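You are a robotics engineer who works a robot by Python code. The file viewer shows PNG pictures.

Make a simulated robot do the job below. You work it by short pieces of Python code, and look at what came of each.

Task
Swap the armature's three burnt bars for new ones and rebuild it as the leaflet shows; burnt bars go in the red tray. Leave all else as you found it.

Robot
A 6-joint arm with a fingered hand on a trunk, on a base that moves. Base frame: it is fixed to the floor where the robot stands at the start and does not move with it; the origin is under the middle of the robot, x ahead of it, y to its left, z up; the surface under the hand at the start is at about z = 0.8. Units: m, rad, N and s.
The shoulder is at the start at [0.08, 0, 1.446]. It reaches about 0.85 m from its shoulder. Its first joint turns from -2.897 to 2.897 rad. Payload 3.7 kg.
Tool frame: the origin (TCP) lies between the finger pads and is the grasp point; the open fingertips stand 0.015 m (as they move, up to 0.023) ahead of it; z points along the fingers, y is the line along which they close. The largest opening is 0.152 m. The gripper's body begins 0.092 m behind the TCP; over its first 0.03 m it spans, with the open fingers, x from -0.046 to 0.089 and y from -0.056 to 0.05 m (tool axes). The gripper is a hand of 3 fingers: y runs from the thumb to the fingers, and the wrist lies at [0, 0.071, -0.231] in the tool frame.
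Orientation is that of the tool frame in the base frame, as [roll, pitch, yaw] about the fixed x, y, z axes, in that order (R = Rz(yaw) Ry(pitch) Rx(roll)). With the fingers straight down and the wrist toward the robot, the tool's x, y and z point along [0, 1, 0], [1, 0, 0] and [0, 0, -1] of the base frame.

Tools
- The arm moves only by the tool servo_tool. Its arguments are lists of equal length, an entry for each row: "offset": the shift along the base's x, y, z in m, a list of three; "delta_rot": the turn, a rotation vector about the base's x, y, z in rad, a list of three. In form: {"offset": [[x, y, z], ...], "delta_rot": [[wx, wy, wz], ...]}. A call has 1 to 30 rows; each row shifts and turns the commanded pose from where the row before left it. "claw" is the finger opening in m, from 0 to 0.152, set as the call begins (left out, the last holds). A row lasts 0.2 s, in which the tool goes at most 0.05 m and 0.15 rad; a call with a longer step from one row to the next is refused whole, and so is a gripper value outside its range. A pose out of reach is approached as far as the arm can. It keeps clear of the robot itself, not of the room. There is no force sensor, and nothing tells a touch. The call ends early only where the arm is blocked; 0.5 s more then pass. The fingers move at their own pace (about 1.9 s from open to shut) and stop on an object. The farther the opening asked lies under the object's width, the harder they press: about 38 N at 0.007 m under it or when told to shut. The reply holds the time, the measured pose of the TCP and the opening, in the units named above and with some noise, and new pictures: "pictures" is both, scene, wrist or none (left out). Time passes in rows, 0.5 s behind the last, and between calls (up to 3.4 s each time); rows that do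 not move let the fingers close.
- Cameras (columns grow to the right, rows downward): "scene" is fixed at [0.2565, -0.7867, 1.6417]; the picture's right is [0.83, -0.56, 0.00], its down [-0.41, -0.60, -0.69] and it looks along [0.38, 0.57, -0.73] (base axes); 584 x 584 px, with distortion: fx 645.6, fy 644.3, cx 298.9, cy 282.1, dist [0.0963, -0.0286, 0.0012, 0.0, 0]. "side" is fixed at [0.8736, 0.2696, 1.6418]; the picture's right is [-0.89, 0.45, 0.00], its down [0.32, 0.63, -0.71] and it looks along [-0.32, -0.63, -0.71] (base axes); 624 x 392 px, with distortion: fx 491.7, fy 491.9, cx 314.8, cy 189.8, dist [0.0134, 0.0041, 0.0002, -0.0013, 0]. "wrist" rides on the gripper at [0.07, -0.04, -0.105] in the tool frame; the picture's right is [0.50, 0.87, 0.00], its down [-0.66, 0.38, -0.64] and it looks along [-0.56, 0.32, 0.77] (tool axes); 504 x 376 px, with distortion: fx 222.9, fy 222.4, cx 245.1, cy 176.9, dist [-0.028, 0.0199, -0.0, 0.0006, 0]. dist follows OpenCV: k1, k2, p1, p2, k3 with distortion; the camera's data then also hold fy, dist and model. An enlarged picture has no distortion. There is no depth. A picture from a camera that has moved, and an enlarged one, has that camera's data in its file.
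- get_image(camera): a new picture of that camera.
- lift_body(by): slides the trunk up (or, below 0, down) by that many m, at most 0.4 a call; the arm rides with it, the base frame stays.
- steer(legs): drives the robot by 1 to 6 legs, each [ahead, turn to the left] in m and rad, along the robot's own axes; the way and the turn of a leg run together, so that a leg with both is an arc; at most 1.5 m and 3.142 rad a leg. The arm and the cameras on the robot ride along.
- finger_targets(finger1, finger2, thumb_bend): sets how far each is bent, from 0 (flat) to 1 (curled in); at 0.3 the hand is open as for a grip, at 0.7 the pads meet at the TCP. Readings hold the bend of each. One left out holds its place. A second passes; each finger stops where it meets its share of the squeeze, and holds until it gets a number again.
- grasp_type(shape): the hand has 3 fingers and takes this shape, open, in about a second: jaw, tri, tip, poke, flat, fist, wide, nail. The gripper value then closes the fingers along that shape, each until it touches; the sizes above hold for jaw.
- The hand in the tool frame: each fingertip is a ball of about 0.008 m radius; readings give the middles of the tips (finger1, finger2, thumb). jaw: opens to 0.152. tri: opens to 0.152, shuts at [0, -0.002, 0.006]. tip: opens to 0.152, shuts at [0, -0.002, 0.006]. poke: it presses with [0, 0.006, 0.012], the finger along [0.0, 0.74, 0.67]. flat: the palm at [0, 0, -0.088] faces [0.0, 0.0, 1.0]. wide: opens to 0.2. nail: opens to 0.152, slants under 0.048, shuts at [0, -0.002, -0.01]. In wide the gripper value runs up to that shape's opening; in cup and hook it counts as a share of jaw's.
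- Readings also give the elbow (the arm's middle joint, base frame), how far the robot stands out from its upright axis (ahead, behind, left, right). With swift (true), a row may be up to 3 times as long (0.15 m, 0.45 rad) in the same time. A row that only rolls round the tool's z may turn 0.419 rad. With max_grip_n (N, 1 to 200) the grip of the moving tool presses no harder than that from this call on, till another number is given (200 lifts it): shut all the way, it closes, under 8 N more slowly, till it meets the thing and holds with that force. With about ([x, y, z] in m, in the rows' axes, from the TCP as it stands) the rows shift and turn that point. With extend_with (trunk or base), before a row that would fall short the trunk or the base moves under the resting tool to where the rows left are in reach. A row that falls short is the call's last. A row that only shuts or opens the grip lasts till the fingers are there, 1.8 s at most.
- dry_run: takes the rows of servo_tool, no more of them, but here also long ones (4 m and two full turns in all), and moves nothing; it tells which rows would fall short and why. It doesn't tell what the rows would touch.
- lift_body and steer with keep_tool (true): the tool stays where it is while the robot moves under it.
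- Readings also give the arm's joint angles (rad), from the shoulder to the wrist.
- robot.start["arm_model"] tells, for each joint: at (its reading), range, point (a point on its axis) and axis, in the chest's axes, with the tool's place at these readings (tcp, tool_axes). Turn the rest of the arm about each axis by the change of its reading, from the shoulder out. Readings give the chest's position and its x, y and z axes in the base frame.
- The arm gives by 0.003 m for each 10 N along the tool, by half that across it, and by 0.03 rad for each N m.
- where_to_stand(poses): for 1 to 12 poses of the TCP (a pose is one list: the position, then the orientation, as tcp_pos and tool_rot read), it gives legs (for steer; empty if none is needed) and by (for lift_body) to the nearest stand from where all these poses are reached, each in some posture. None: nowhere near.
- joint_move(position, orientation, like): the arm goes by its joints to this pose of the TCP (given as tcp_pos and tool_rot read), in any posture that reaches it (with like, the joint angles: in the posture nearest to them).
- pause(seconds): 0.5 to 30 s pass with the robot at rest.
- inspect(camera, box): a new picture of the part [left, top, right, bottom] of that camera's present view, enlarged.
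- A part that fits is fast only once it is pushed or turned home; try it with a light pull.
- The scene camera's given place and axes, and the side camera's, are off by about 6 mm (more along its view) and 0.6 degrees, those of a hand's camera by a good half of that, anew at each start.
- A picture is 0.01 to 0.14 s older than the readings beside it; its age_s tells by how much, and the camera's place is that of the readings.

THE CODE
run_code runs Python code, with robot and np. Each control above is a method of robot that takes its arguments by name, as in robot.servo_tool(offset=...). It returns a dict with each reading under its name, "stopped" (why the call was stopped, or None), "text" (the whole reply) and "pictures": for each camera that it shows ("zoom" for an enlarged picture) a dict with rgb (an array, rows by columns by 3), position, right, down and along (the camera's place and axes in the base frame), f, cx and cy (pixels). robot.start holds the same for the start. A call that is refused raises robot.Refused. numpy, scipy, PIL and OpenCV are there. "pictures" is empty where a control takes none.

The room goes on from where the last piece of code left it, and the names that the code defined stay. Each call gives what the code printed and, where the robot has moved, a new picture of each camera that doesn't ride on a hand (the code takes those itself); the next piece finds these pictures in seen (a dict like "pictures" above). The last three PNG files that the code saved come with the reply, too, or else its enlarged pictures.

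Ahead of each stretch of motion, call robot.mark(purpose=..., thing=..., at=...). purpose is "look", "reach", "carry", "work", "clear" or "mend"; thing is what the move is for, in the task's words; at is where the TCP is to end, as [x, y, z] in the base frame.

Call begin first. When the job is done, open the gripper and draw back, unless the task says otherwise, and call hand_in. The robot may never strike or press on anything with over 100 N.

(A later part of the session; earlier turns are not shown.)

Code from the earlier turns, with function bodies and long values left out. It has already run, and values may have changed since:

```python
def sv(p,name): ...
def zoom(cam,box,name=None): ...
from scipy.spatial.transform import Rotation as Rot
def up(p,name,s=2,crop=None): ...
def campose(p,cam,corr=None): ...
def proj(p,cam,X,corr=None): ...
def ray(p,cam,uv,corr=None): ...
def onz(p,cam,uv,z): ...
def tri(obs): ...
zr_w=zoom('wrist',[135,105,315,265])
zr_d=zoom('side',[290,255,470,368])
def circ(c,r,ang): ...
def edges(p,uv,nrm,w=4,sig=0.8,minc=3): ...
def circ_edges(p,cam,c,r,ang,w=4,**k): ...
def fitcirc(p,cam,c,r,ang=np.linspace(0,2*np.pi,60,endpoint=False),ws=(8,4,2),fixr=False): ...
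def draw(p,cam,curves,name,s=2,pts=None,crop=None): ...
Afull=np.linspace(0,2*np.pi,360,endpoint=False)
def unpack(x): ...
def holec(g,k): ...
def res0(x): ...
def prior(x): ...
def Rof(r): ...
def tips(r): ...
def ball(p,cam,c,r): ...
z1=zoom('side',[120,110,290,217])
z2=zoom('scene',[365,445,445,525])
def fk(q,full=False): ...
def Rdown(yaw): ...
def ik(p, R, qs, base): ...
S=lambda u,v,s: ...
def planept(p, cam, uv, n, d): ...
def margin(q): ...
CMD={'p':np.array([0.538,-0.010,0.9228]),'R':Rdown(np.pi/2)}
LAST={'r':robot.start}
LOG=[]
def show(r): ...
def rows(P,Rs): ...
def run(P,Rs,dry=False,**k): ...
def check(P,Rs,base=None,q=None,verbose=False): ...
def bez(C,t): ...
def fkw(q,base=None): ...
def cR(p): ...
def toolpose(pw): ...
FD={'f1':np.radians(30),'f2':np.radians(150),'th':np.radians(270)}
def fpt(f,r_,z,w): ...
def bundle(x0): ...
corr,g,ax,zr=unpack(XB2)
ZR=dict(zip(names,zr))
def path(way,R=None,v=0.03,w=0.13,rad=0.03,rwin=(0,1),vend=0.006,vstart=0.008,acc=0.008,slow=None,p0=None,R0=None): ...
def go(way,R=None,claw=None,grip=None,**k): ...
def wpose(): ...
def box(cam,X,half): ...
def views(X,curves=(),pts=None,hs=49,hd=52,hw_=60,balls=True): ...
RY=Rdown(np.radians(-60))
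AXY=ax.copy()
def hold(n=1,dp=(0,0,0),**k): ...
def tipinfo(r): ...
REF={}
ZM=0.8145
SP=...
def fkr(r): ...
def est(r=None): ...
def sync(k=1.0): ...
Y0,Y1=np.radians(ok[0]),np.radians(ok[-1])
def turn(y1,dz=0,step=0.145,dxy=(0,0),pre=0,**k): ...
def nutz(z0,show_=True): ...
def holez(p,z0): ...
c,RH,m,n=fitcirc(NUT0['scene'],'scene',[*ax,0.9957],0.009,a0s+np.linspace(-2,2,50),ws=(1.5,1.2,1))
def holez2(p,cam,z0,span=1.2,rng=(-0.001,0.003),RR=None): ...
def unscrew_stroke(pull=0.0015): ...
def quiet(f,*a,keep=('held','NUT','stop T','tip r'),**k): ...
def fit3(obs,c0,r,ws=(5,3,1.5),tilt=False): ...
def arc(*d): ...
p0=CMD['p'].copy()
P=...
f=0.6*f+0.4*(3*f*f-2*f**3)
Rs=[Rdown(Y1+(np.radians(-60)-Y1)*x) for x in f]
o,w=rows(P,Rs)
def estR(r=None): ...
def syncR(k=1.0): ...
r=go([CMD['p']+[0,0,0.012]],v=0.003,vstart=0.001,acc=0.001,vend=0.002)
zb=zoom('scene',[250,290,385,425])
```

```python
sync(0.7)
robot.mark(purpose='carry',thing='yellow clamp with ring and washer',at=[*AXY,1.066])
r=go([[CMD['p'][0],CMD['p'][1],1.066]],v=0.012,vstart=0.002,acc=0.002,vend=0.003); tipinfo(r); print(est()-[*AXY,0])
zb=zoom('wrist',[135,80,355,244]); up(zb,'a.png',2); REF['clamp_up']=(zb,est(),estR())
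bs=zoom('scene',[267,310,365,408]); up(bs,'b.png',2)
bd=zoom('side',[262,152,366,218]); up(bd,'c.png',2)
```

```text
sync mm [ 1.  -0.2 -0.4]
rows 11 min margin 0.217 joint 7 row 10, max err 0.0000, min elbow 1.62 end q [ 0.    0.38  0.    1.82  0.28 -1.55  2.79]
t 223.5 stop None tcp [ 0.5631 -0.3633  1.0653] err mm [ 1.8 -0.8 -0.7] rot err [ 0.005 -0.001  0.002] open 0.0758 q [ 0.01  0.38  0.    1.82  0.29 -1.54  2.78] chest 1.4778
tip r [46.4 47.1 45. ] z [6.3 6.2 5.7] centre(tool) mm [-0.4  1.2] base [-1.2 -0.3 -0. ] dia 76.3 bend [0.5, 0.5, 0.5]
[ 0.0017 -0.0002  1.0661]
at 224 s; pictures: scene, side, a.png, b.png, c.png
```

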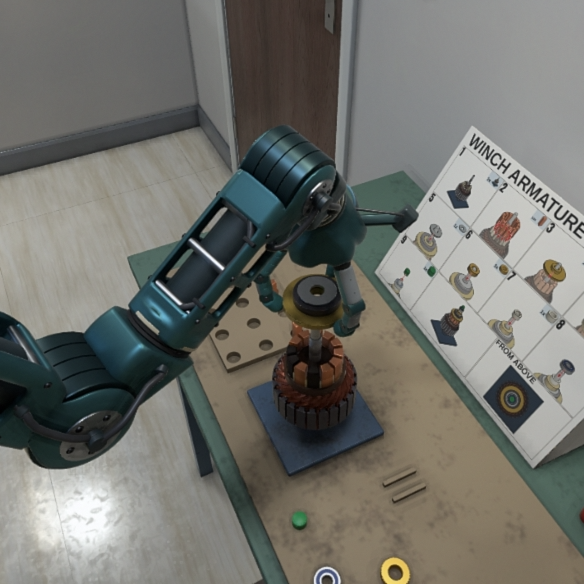

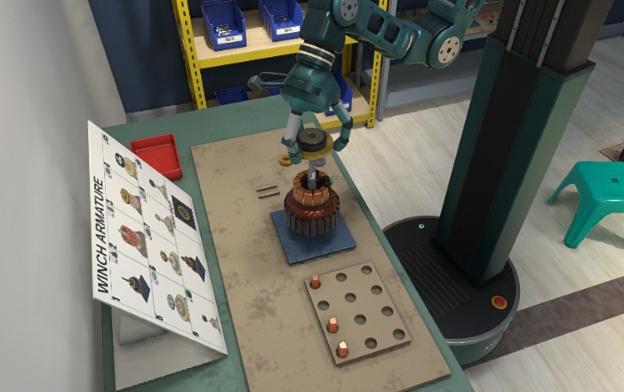

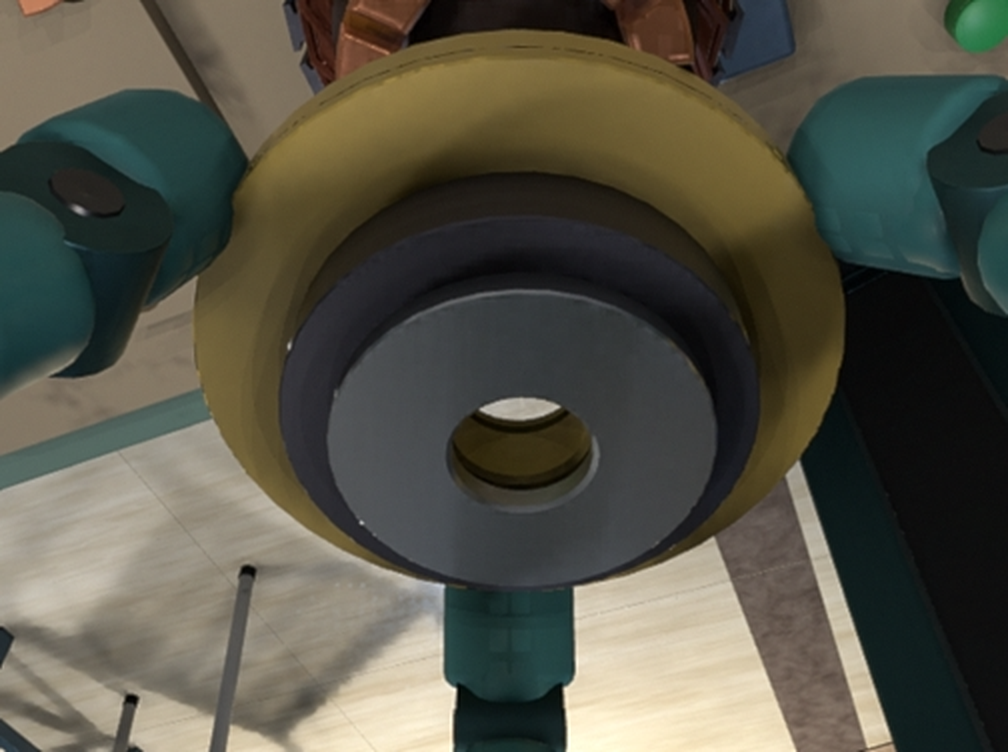

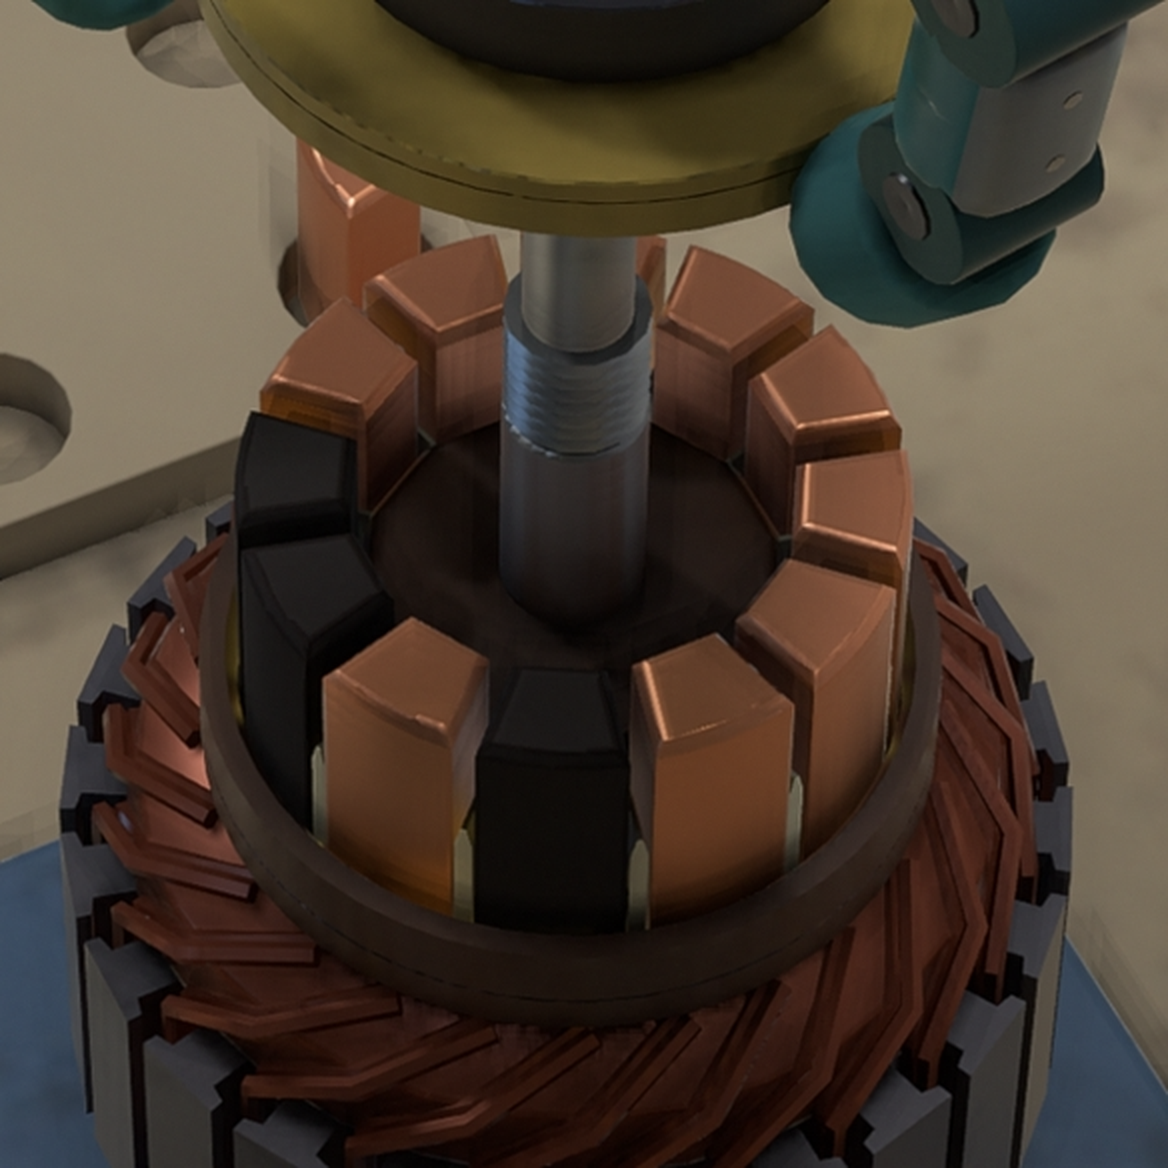

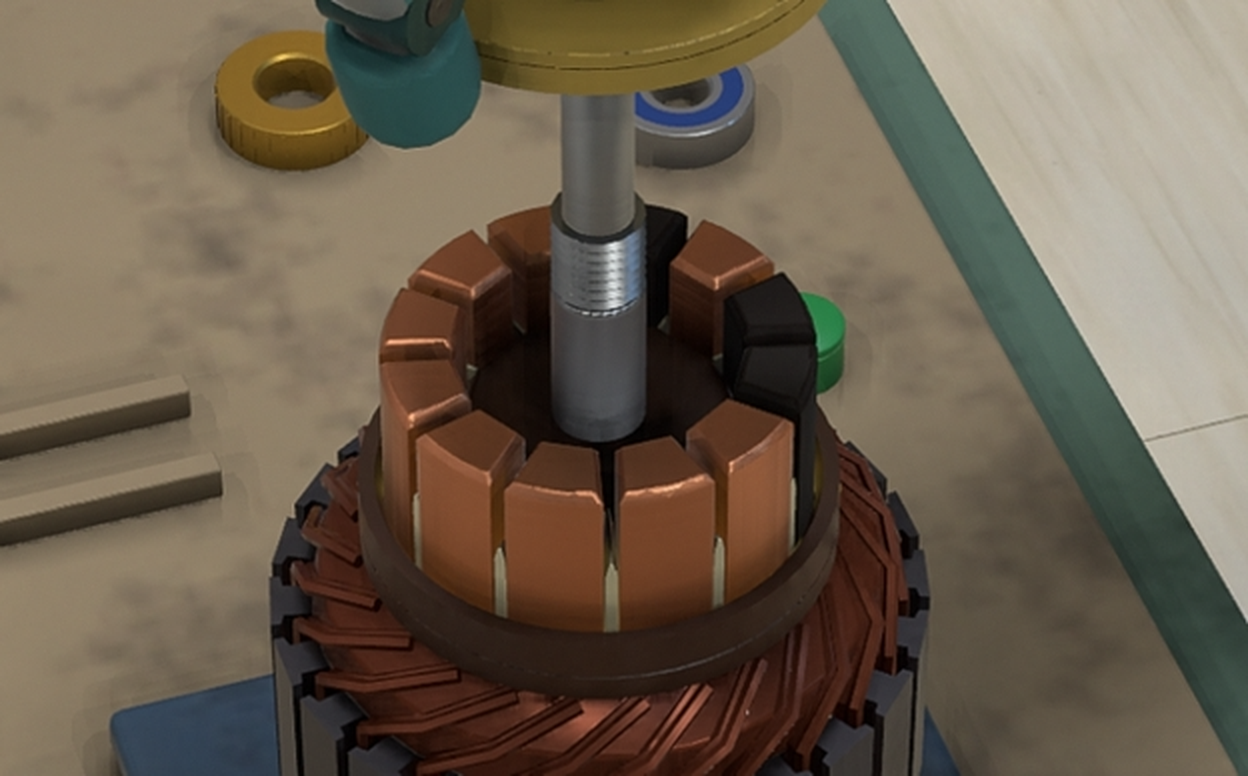

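```python
def barpoly(th,ri,ro,hi,ho,z,c=None,n=6):
    c=ax if c is None else c; e=np.array([np.cos(th),np.sin(th)]); t=np.array([-e[1],e[0]])
    ao=np.arcsin(ho/ro); pts=[ro*(np.cos(a)*e+np.sin(a)*t) for a in np.linspace(-ao,ao,n)]
    cs=[pts[-1],ri*e+hi*t,ri*e-hi*t,pts[0]]
    for a,b in zip(cs[:-1],cs[1:]): pts+=[a+(b-a)*x for x in np.linspace(0,1,n)]
    return np.c_[np.array(pts)+c,np.full(len(pts),z)]
# corners of the top faces seen by both cameras
for nm,a,b in (('200 out-left',(323,681),(774,264)),('350 out',(906,450),(381,358)),('110',(348,298),(791,421)),('290 in',(737,624),(511,276))):
    X,e=tri([(bs,'scene',S(*a,2)),(bd,'side',S(*b,2))]); d=X[:2]-ax; print(nm,X,np.linalg.norm(d),np.degrees(np.arctan2(d[1],d[0])),e)
for z in (0.9655,):
    cur=[barpoly(np.radians(20.7+30*k),0.0247,0.0368,0.0051,0.0082,z) for k in range(12)]
    cur+=[circ([*ax,0.9465],0.0415,Afull[::3]),circ([*ax,0.9465],0.0385,Afull[::3]),circ([*ax,0.950],0.008,Afull[::10]),circ([*ax,0.9968],0.008,Afull[::10])]
    draw(bs,'scene',cur,'a.png',2); draw(bd,'side',cur,'b.png',3,crop=(150,60,450,380))
```

```text
200 out-left [ 0.5238 -0.3686  0.9649] 0.037199360052557424 -170.90311135385656 [np.float64(2.999188326617484e-05), np.float64(2.9991883266334606e-05)]
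350 out [ 0.5938 -0.3782  0.9646] 0.03671164416512818 -24.95175679718046 [np.float64(0.00023559830996274392), np.float64(0.0002355983099628828)]
110 [ 0.5473 -0.3292  0.9725] 0.03602334917258363 111.50923106847964 [np.float64(0.0050549214939916804), np.float64(0.005054921493991568)]
290 in [ 0.5651 -0.3868  0.9643] 0.024528359242469943 -79.35543021158672 [np.float64(6.703714391342197e-05), np.float64(6.703714391343616e-05)]
at 224 s; pictures: a.png, b.png
```

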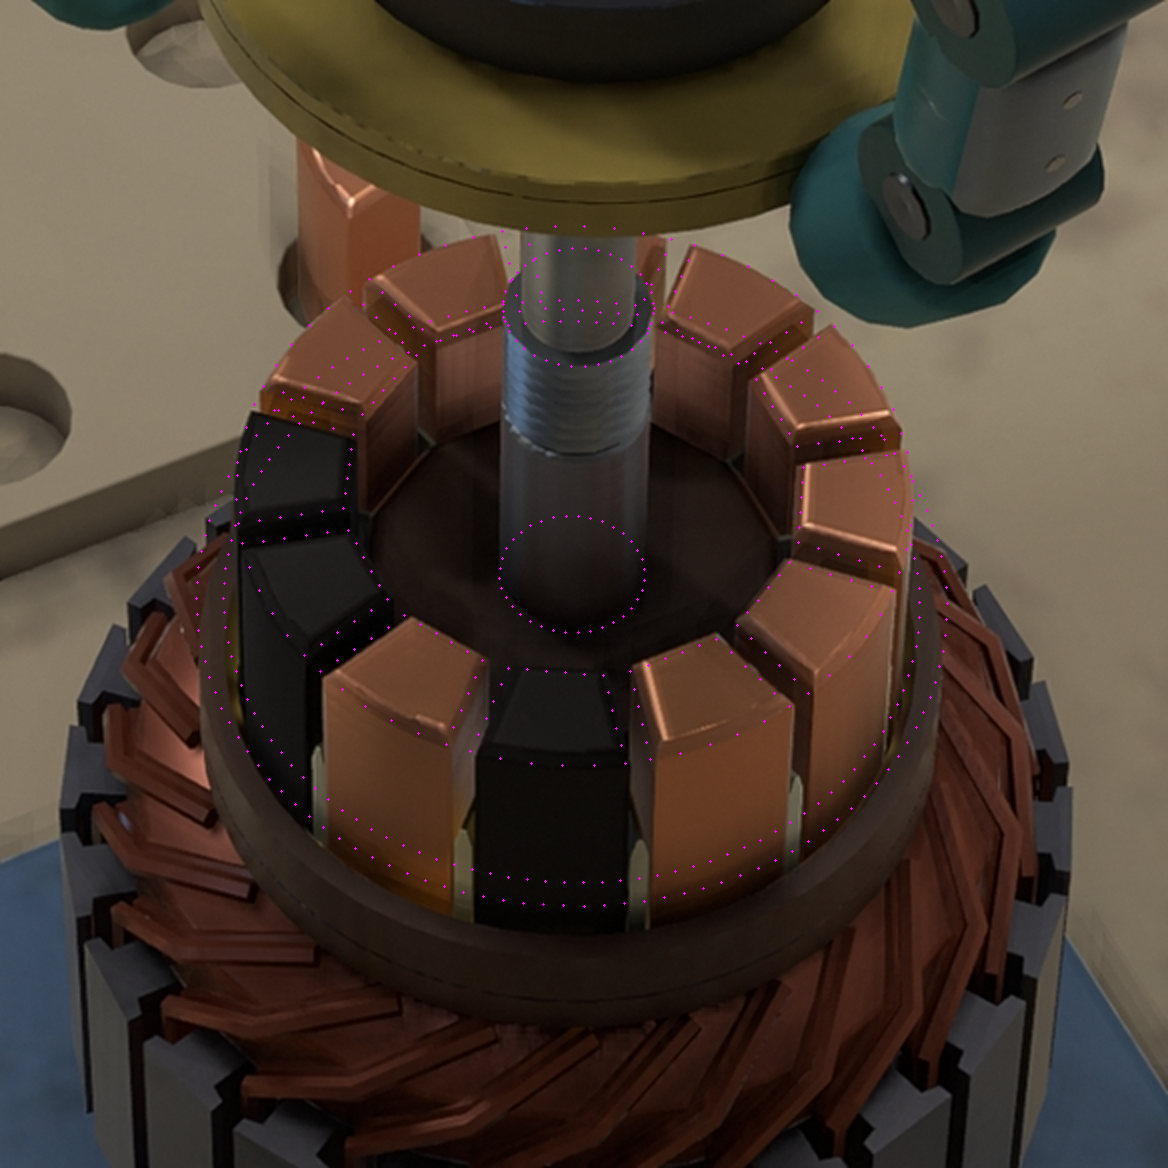

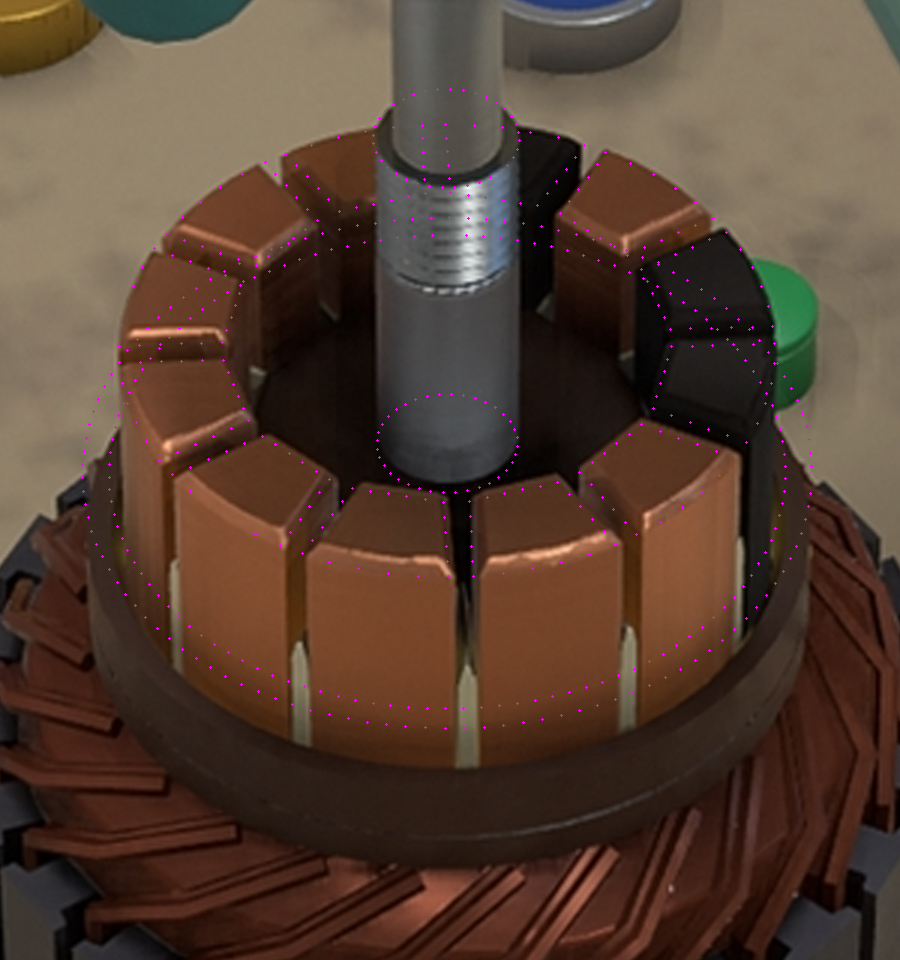

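```python
zn_s=zoom('scene',[352,540,440,584]); zn_d=zoom('side',[245,125,349,191])
c,m=fit3([(zn_s,'scene',arc(-30,200)),(zn_d,'side',arc(130,360))],[0.5140,-0.6015,0.8255],0.0168); print(c,m)
NUTP=c.copy()
draw(zn_s,'scene',[circ(c,0.0168,Afull[::6]),circ(c,RH,Afull[::6])],'a.png',1.5); draw(zn_d,'side',[circ(c,0.0168,Afull[::6]),circ(c,RH,Afull[::6])],'b.png',2)
zb=REF['clamp_up'][0]; e_,R_=REF['clamp_up'][1:]
Pw,Rw=toolpose(zb)
c,m=fit3([(zb,'wrist',arc(-80,20,40,120,180,260))],Pw+[-0.0012,-0.0003,-0.0008],0.0413); print('clamp top in hand',c-Pw,m)
cw,m=fit3([(zb,'wrist',arc(0,355)),(zb,'wrist',arc(0,355),0.0091)],c+[0,0,0.0148],0.0228); print('washer',cw-Pw,m)
draw(zb,'wrist',[circ(c,0.0413,Afull[::3]),circ(cw,0.0228,Afull[::4]),circ(cw,0.0091,Afull[::8])],'c.png',2)
```

```text
[ 0.514  -0.6002  0.8256] 0.28844031218583766
clamp top in hand [-0.0007 -0.0005  0.0007] 0.1599340871538712
washer [-0.0009 -0.0008  0.0163] 0.2875018345107625
at 224 s; pictures: a.png, b.png, c.png
```

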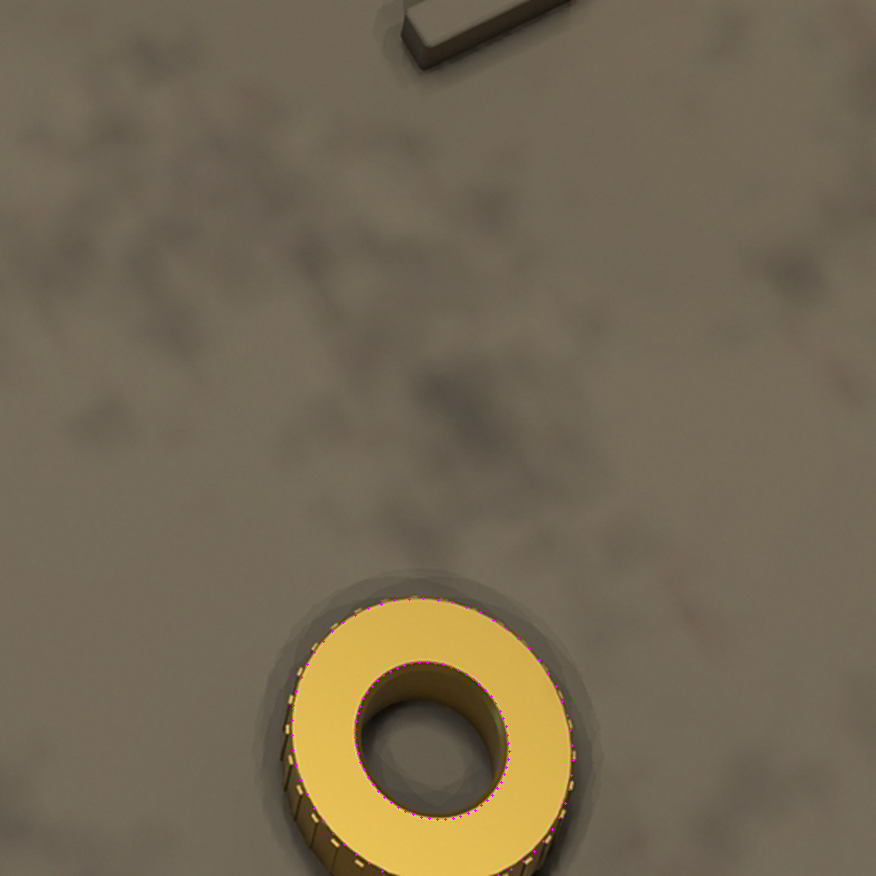

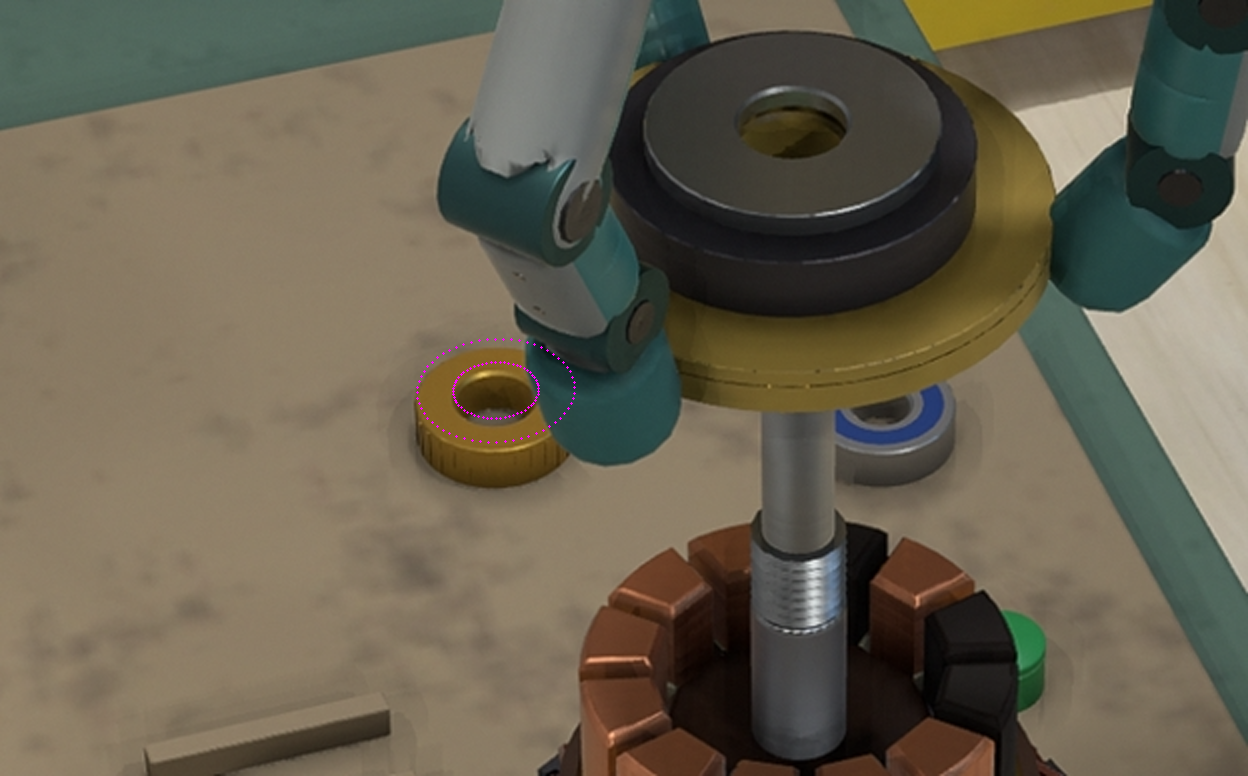

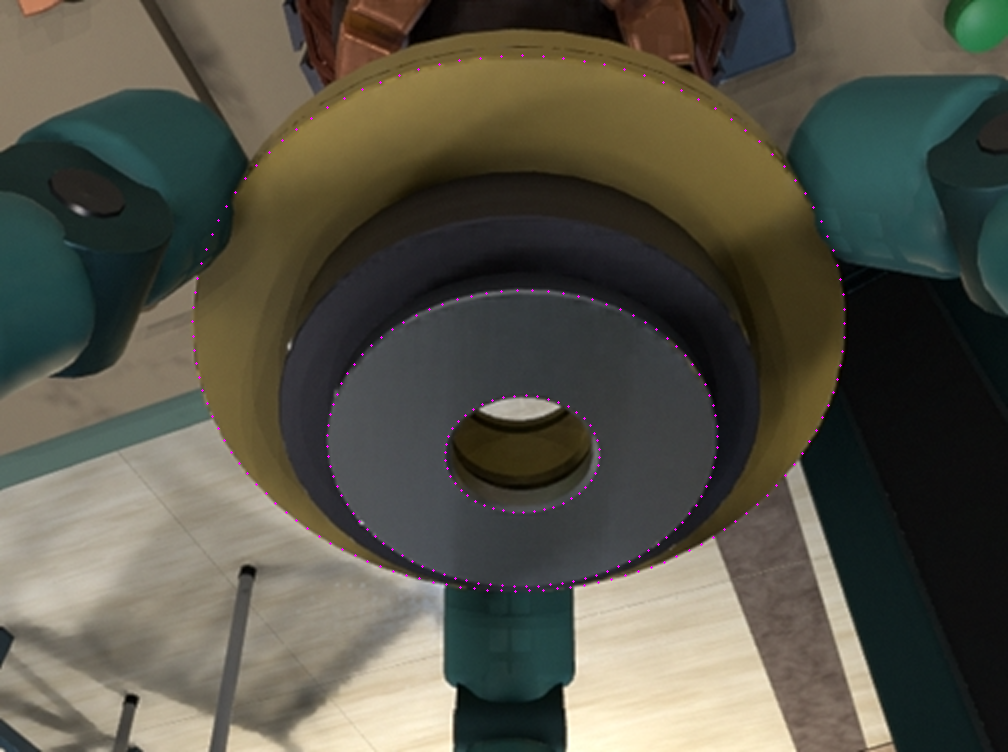

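```python
c,m=fit3([(zn_s,'scene',arc(-30,200)),(zn_d,'side',arc(-60,60,250,300)),(zn_d,'side',arc(0,355),RH)],[0.5146,-0.5997,0.8236],0.0168,ws=(3,2,1.5)); print(c,m); NUTP=c.copy()
print('strips',tri([(z2,'scene',S(670,447,1.5)),(z1,'side',S(994,568,2))]),tri([(z2,'scene',S(562,285,1.5)),(z1,'side',S(1013,618,2))]))
print('strip foot',tri([(z2,'scene',S(214,470,1.5)),(z1,'side',S(1165,609,2))]))
print('rack',tri([(zr_d,'side',S(838,584,2)),(zr_w,'wrist',S(437,70,2))]),tri([(zr_d,'side',S(835,604,2)),(zr_w,'wrist',S(441,50,2))]))
draw(zn_d,'side',[circ(c,0.0168,Afull[::6]),circ(c,RH,Afull[::6]),circ(c-[0,0,0.0108],0.017,Afull[::6])],'b.png',4,crop=(180,140,320,260))
```

```text
[ 0.5146 -0.5998  0.8238] 0.21616627685476122
strips (array([ 0.6203, -0.5381,  0.8204]), [np.float64(2.8711347495682484e-05), np.float64(2.8711347495434022e-05)]) (array([ 0.6235, -0.5144,  0.8201]), [np.float64(0.00012139347927724396), np.float64(0.0001213934792774757)])
strip foot (array([ 0.5753, -0.5057,  0.8104]), [np.float64(0.0010691468151494644), np.float64(0.0010691468151497801)])
rack (array([ 0.5193, -0.0466,  0.8233]), [np.float64(7.535145989079067e-05), np.float64(7.535145989083999e-05)]) (array([ 0.5191, -0.0462,  0.8139]), [np.float64(0.0003814083001771933), np.float64(0.0003814083001771624)])
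at 224 s; pictures: b.png
```

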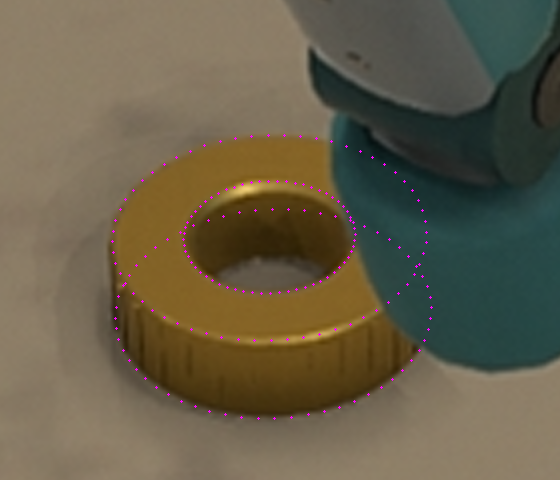

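```python
ZM=0.8136
sync(); syncR()
R90=Rdown(np.radians(-90)); tgt=NUTP[:2]+[0.0009,0.0001]
robot.mark(purpose='carry',thing='yellow clamp with ring and washer',at=[*tgt,0.828])
r=go([[*tgt,1.066],[*tgt,0.8285]],R90,rad=0.11,v=0.035,acc=0.005,vstart=0.004,slow=(0,1,0.008,0.003),vend=0.0015,rwin=(0.15,0.8)); tipinfo(r); print(est())
zb=zoom('wrist',[135,80,355,244]); up(zb,'a.png',2)
zb=zoom('side',[235,125,339,191]); draw(zb,'side',[circ(NUTP+[0,0,0.0032],0.0413,Afull[::3])],'b.png',2)
```

```text
sync mm [ 1.  -0.4  0.1]
syncR [ 0.0061 -0.0018  0.0014]
rows 21 min margin 0.231 joint 7 row 0, max err 0.0000, min elbow 1.02 end q [ 0.55  0.29  0.    1.02  0.46 -0.72  2.42]
t 228.2 stop None tcp [ 0.5158 -0.5997  0.8274] err mm [ 0.3 -0.  -1.1] rot err [-0.004 -0.002 -0.   ] open 0.0758 q [ 0.55  0.29  0.    1.01  0.46 -0.72  2.41] chest 1.4779
tip r [46.4 47.1 45. ] z [6.3 6.2 5.7] centre(tool) mm [-0.4  1.2] base [-1.2  0.4 -0. ] dia 76.3 bend [0.5, 0.5, 0.5]
[ 0.5157 -0.5995  0.8277]
at 228 s; pictures: scene, side, a.png, b.png
```

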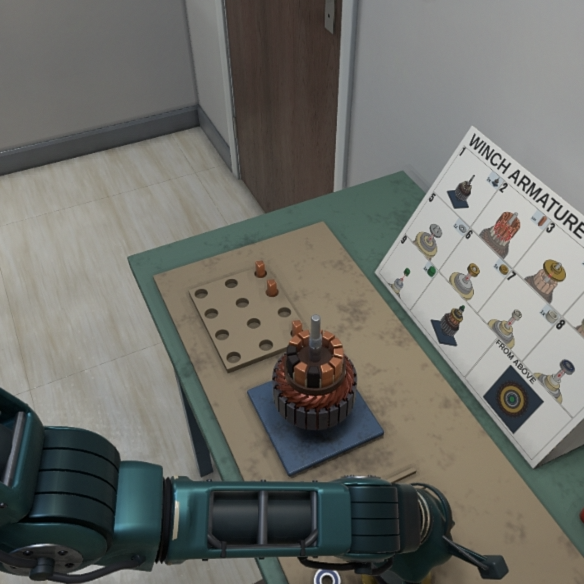

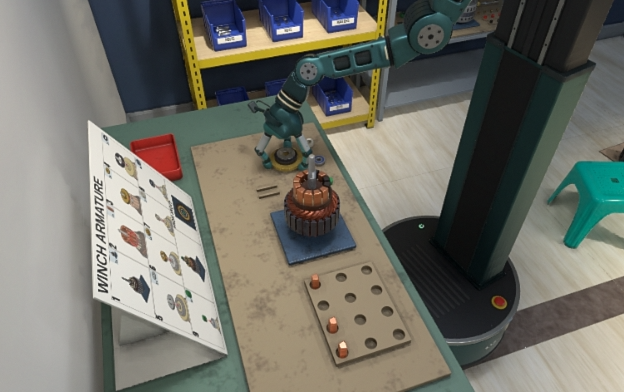

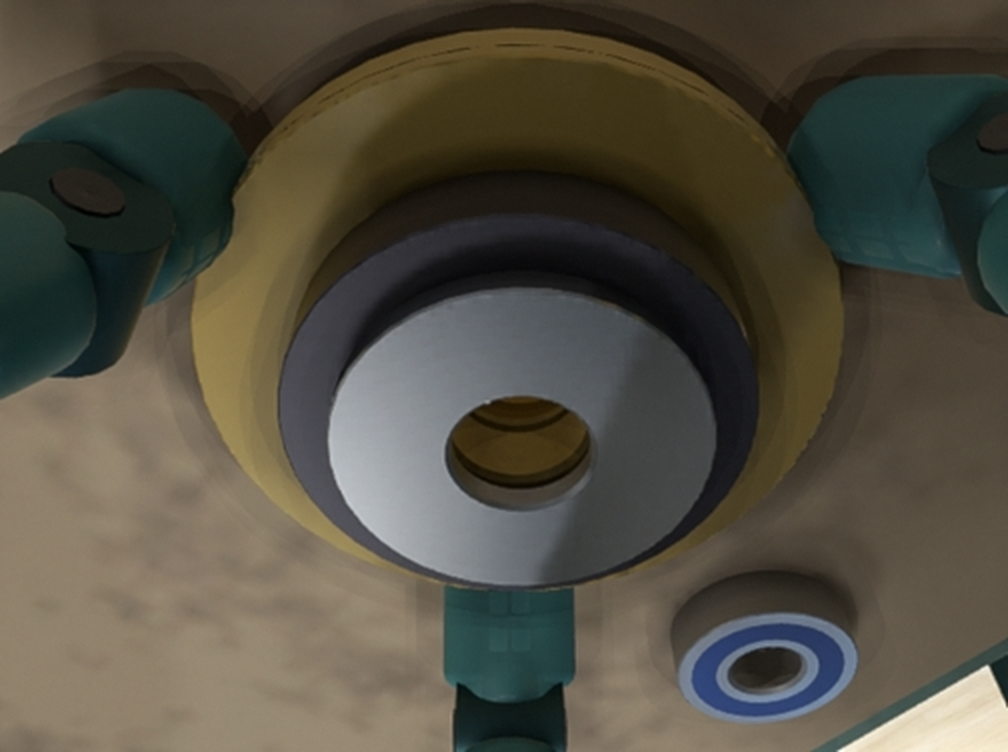

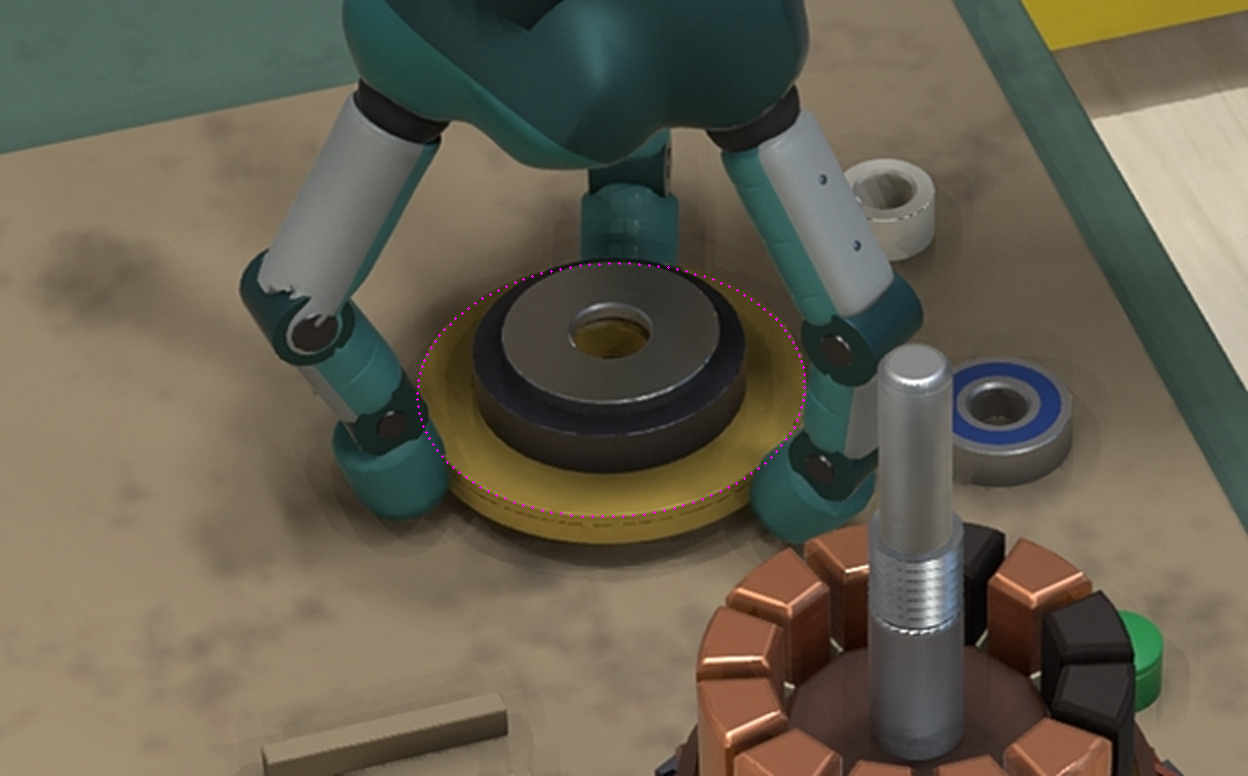

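```python
robot.mark(purpose='clear',thing='yellow clamp with ring and washer',at=CMD['p'].tolist())
r=hold(1,claw=0.100,max_grip_n=12); sync(); syncR()
zb=zoom('wrist',[135,80,355,244]); up(zb,'a.png',2); REF['clamp_park']=(zb,est(),estR())
bs=zoom('scene',[267,310,365,408]); bd=zoom('side',[262,152,366,218])
TH0=np.radians(21.0)
cur=[barpoly(TH0+np.radians(30*k),0.0243,0.0367,0.0051,0.0082,0.9650) for k in range(12)]
cur+=[circ([*ax,0.9400],0.0415,Afull[::3]),circ([*ax,0.9510],0.0236,Afull[::6])]
draw(bs,'scene',cur,'b.png',2); draw(bd,'side',cur,'c.png',3,crop=(150,60,450,380))
```

```text
t 229.9 stop None tcp [ 0.5157 -0.6001  0.8271] err mm [ 0.2 -0.4 -1.4] rot err [-0.002  0.001 -0.   ] open 0.1065 q [ 0.55  0.3   0.    1.01  0.46 -0.72  2.41] chest 1.4778
sync mm [ 0.4 -0.1 -0.9]
syncR [-0.0021  0.001   0.0008]
at 230 s; pictures: scene, side, a.png, b.png, c.png
```

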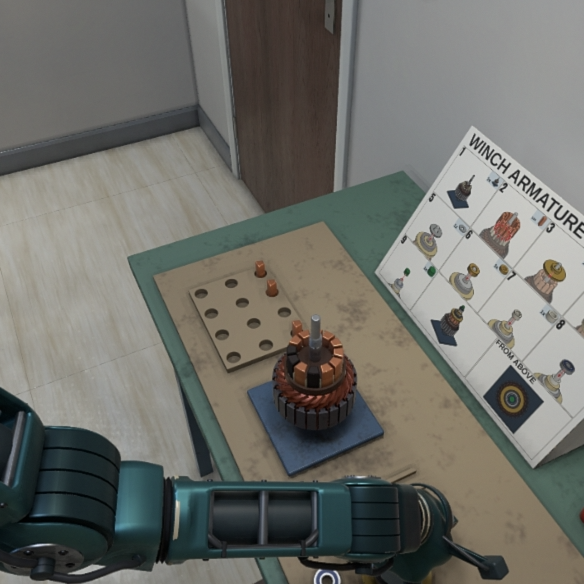

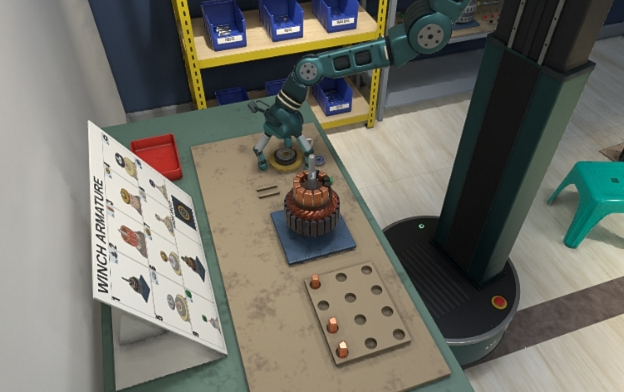

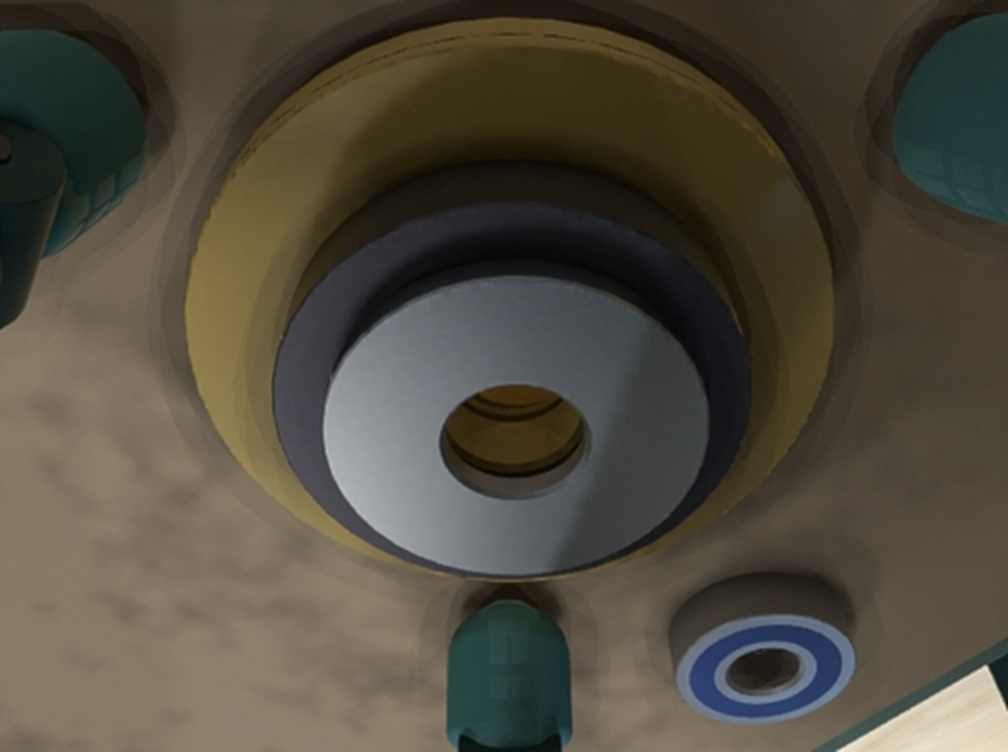

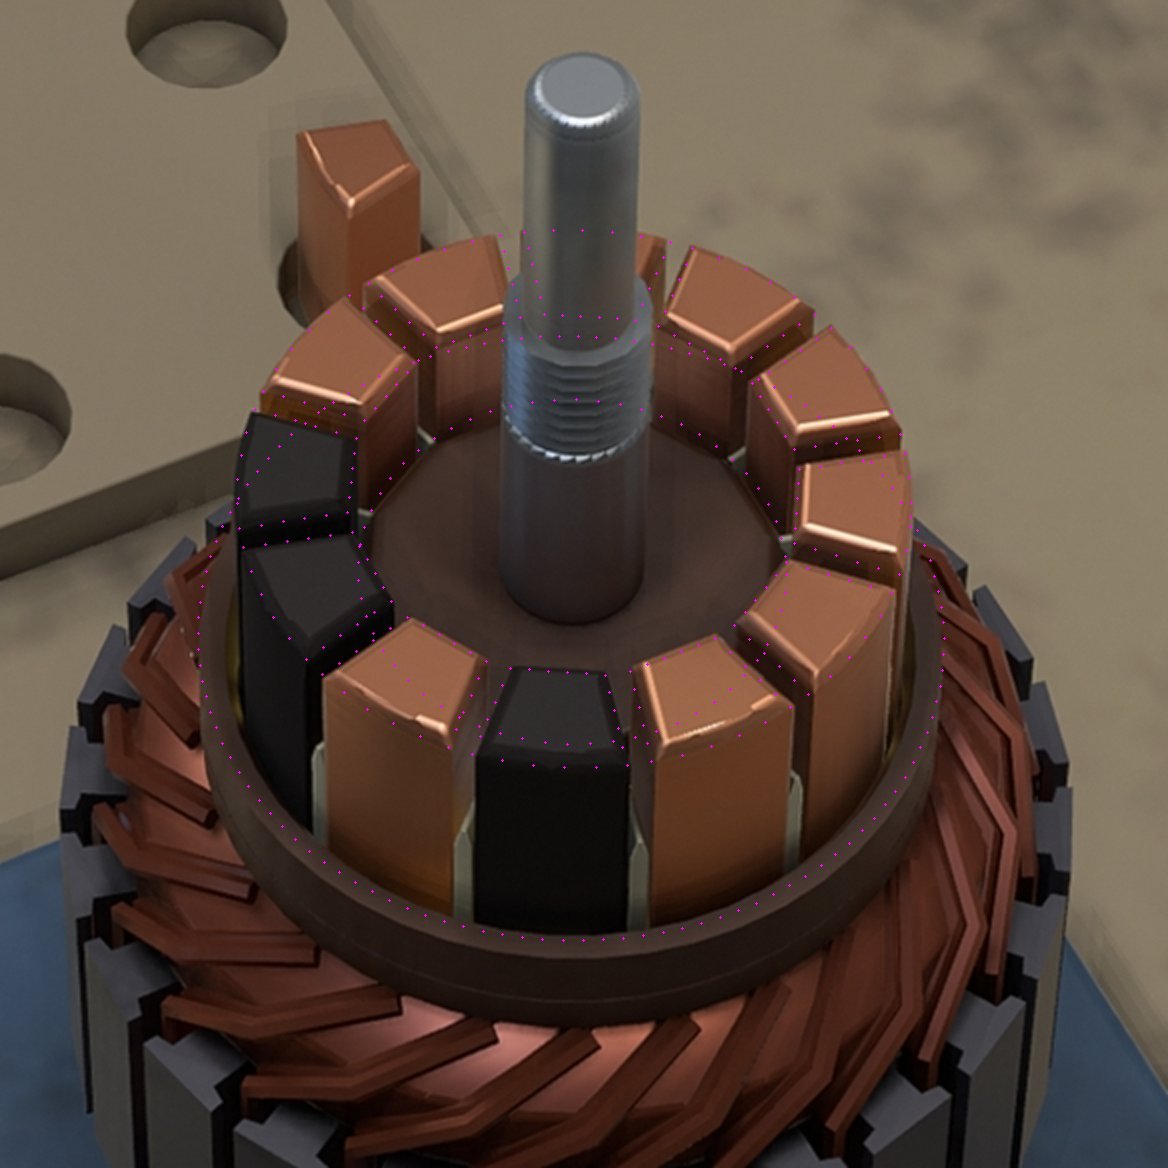

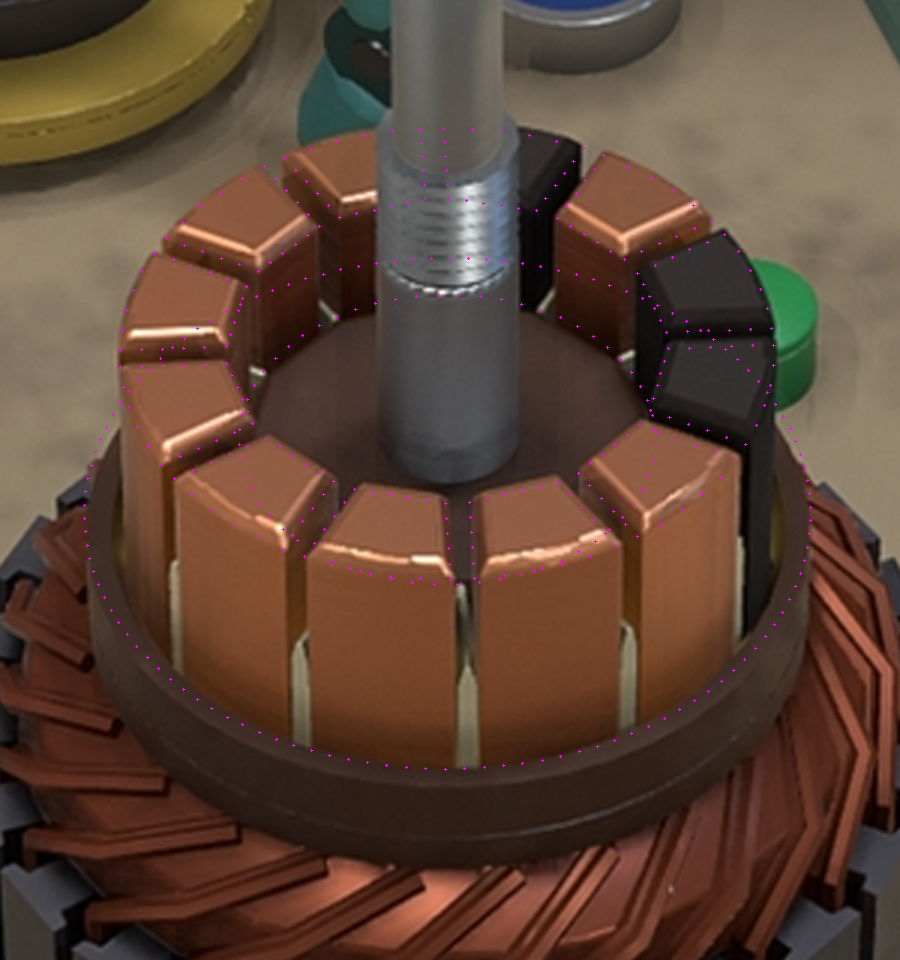

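```python
def jointpos(p,cam,uv,f,side,P,R,hw=0.0095):
    a=FD[f]; n=np.array([-np.sin(a),np.cos(a),0]); rd=np.array([np.cos(a),np.sin(a),0])
    C,d=ray(p,cam,uv); C=R.T@(C-P); d=R.T@d[0]; X=C+d*(side*hw-n@C)/(n@d); return np.array([X@rd,X[2]])
for key,sd,sc in (('cap_up',((851,72),(755,222)),((95,158),(223,329))),('brg_up',((878,76),(790,226)),((58,182),(177,352)))):
    V,P,R,rd,pc=REF[key]; P=(P+np.array(rd['tcp_pos'])+pc)/3
    print(key,rd['bend'],rd['fingertips'][1])
    for j in (0,1): print(jointpos(V['side'],'side',S(*sd[j],1.8),'f2',1,P,R),jointpos(V['scene'],'scene',S(*sc[j],1.6),'f2',-1,P,R))
tb={}
for r_,_,_ in LOG:
    for k,(b,t) in enumerate(zip(r_['bend'],r_['fingertips'])): tb.setdefault((k,b),[]).append([np.hypot(t[0],t[1]),t[2]])
for k in sorted(tb): print(k,np.mean(tb[k],0).round(4),len(tb[k]))
```

```text
cap_up [0.67, 0.67, 0.66] [-0.0125, 0.0067, 0.0057]
[ 0.0469 -0.043 ] [ 0.047  -0.0428]
[ 0.0318 -0.0111] [ 0.0322 -0.0116]
brg_up [0.63, 0.64, 0.63] [-0.0169, 0.0098, 0.0054]
[ 0.0513 -0.0434] [ 0.0514 -0.0431]
[ 0.0376 -0.011 ] [ 0.0377 -0.0115]
(0, 0.42) [0.0606 0.0059] 1
(0, 0.43) [0.06   0.0066] 2
(0, 0.5) [0.0464 0.0063] 4
(0, 0.56) [0.0346 0.0064] 1
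(0, 0.57) [0.0326 0.0055] 2
(0, 0.58) [0.0316 0.006 ] 4
(0, 0.59) [0.0294 0.0062] 28
(0, 0.6) [0.028  0.0061] 6
(0, 0.62) [0.0233 0.0062] 16
(0, 0.63) [0.0217 0.0056] 16
(0, 0.64) [0.0208 0.0061] 5
(0, 0.65) [0.0171 0.006 ] 1
(0, 0.66) [0.0171 0.0047] 2
(0, 0.67) [0.0141 0.0064] 4
(0, 0.69) [0.0098 0.0064] 1
(1, 0.41) [0.0634 0.0059] 1
(1, 0.43) [0.0597 0.0059] 2
(1, 0.5) [0.0471 0.0062] 4
(1, 0.56) [0.0346 0.006 ] 1
(1, 0.57) [0.0324 0.0068] 2
(1, 0.58) [0.0313 0.0059] 4
(1, 0.59) [0.0291 0.0059] 30
(1, 0.6) [0.028 0.006] 4
(1, 0.61) [0.0247 0.0067] 3
(1, 0.62) [0.0236 0.0061] 10
(1, 0.63) [0.0218 0.0059] 21
(1, 0.64) [0.0196 0.0049] 4
(1, 0.66) [0.0148 0.0055] 1
(1, 0.67) [0.0144 0.0057] 5
(1, 0.69) [0.0094 0.0053] 1
(2, 0.43) [0.0594 0.0062] 3
(2, 0.5) [0.045  0.0057] 4
(2, 0.56) [0.0355 0.0049] 1
(2, 0.57) [0.0323 0.0061] 1
(2, 0.58) [0.0304 0.006 ] 10
(2, 0.59) [0.029  0.0058] 23
(2, 0.6) [0.029  0.0062] 6
(2, 0.61) [0.0241 0.0063] 3
(2, 0.62) [0.0224 0.0059] 24
(2, 0.63) [0.0212 0.0058] 9
(2, 0.65) [0.0175 0.0059] 4
(2, 0.66) [0.0151 0.005 ] 4
(2, 0.69) [0.0101 0.0059] 1
at 230 s; pictures: none, as the robot has not moved
```

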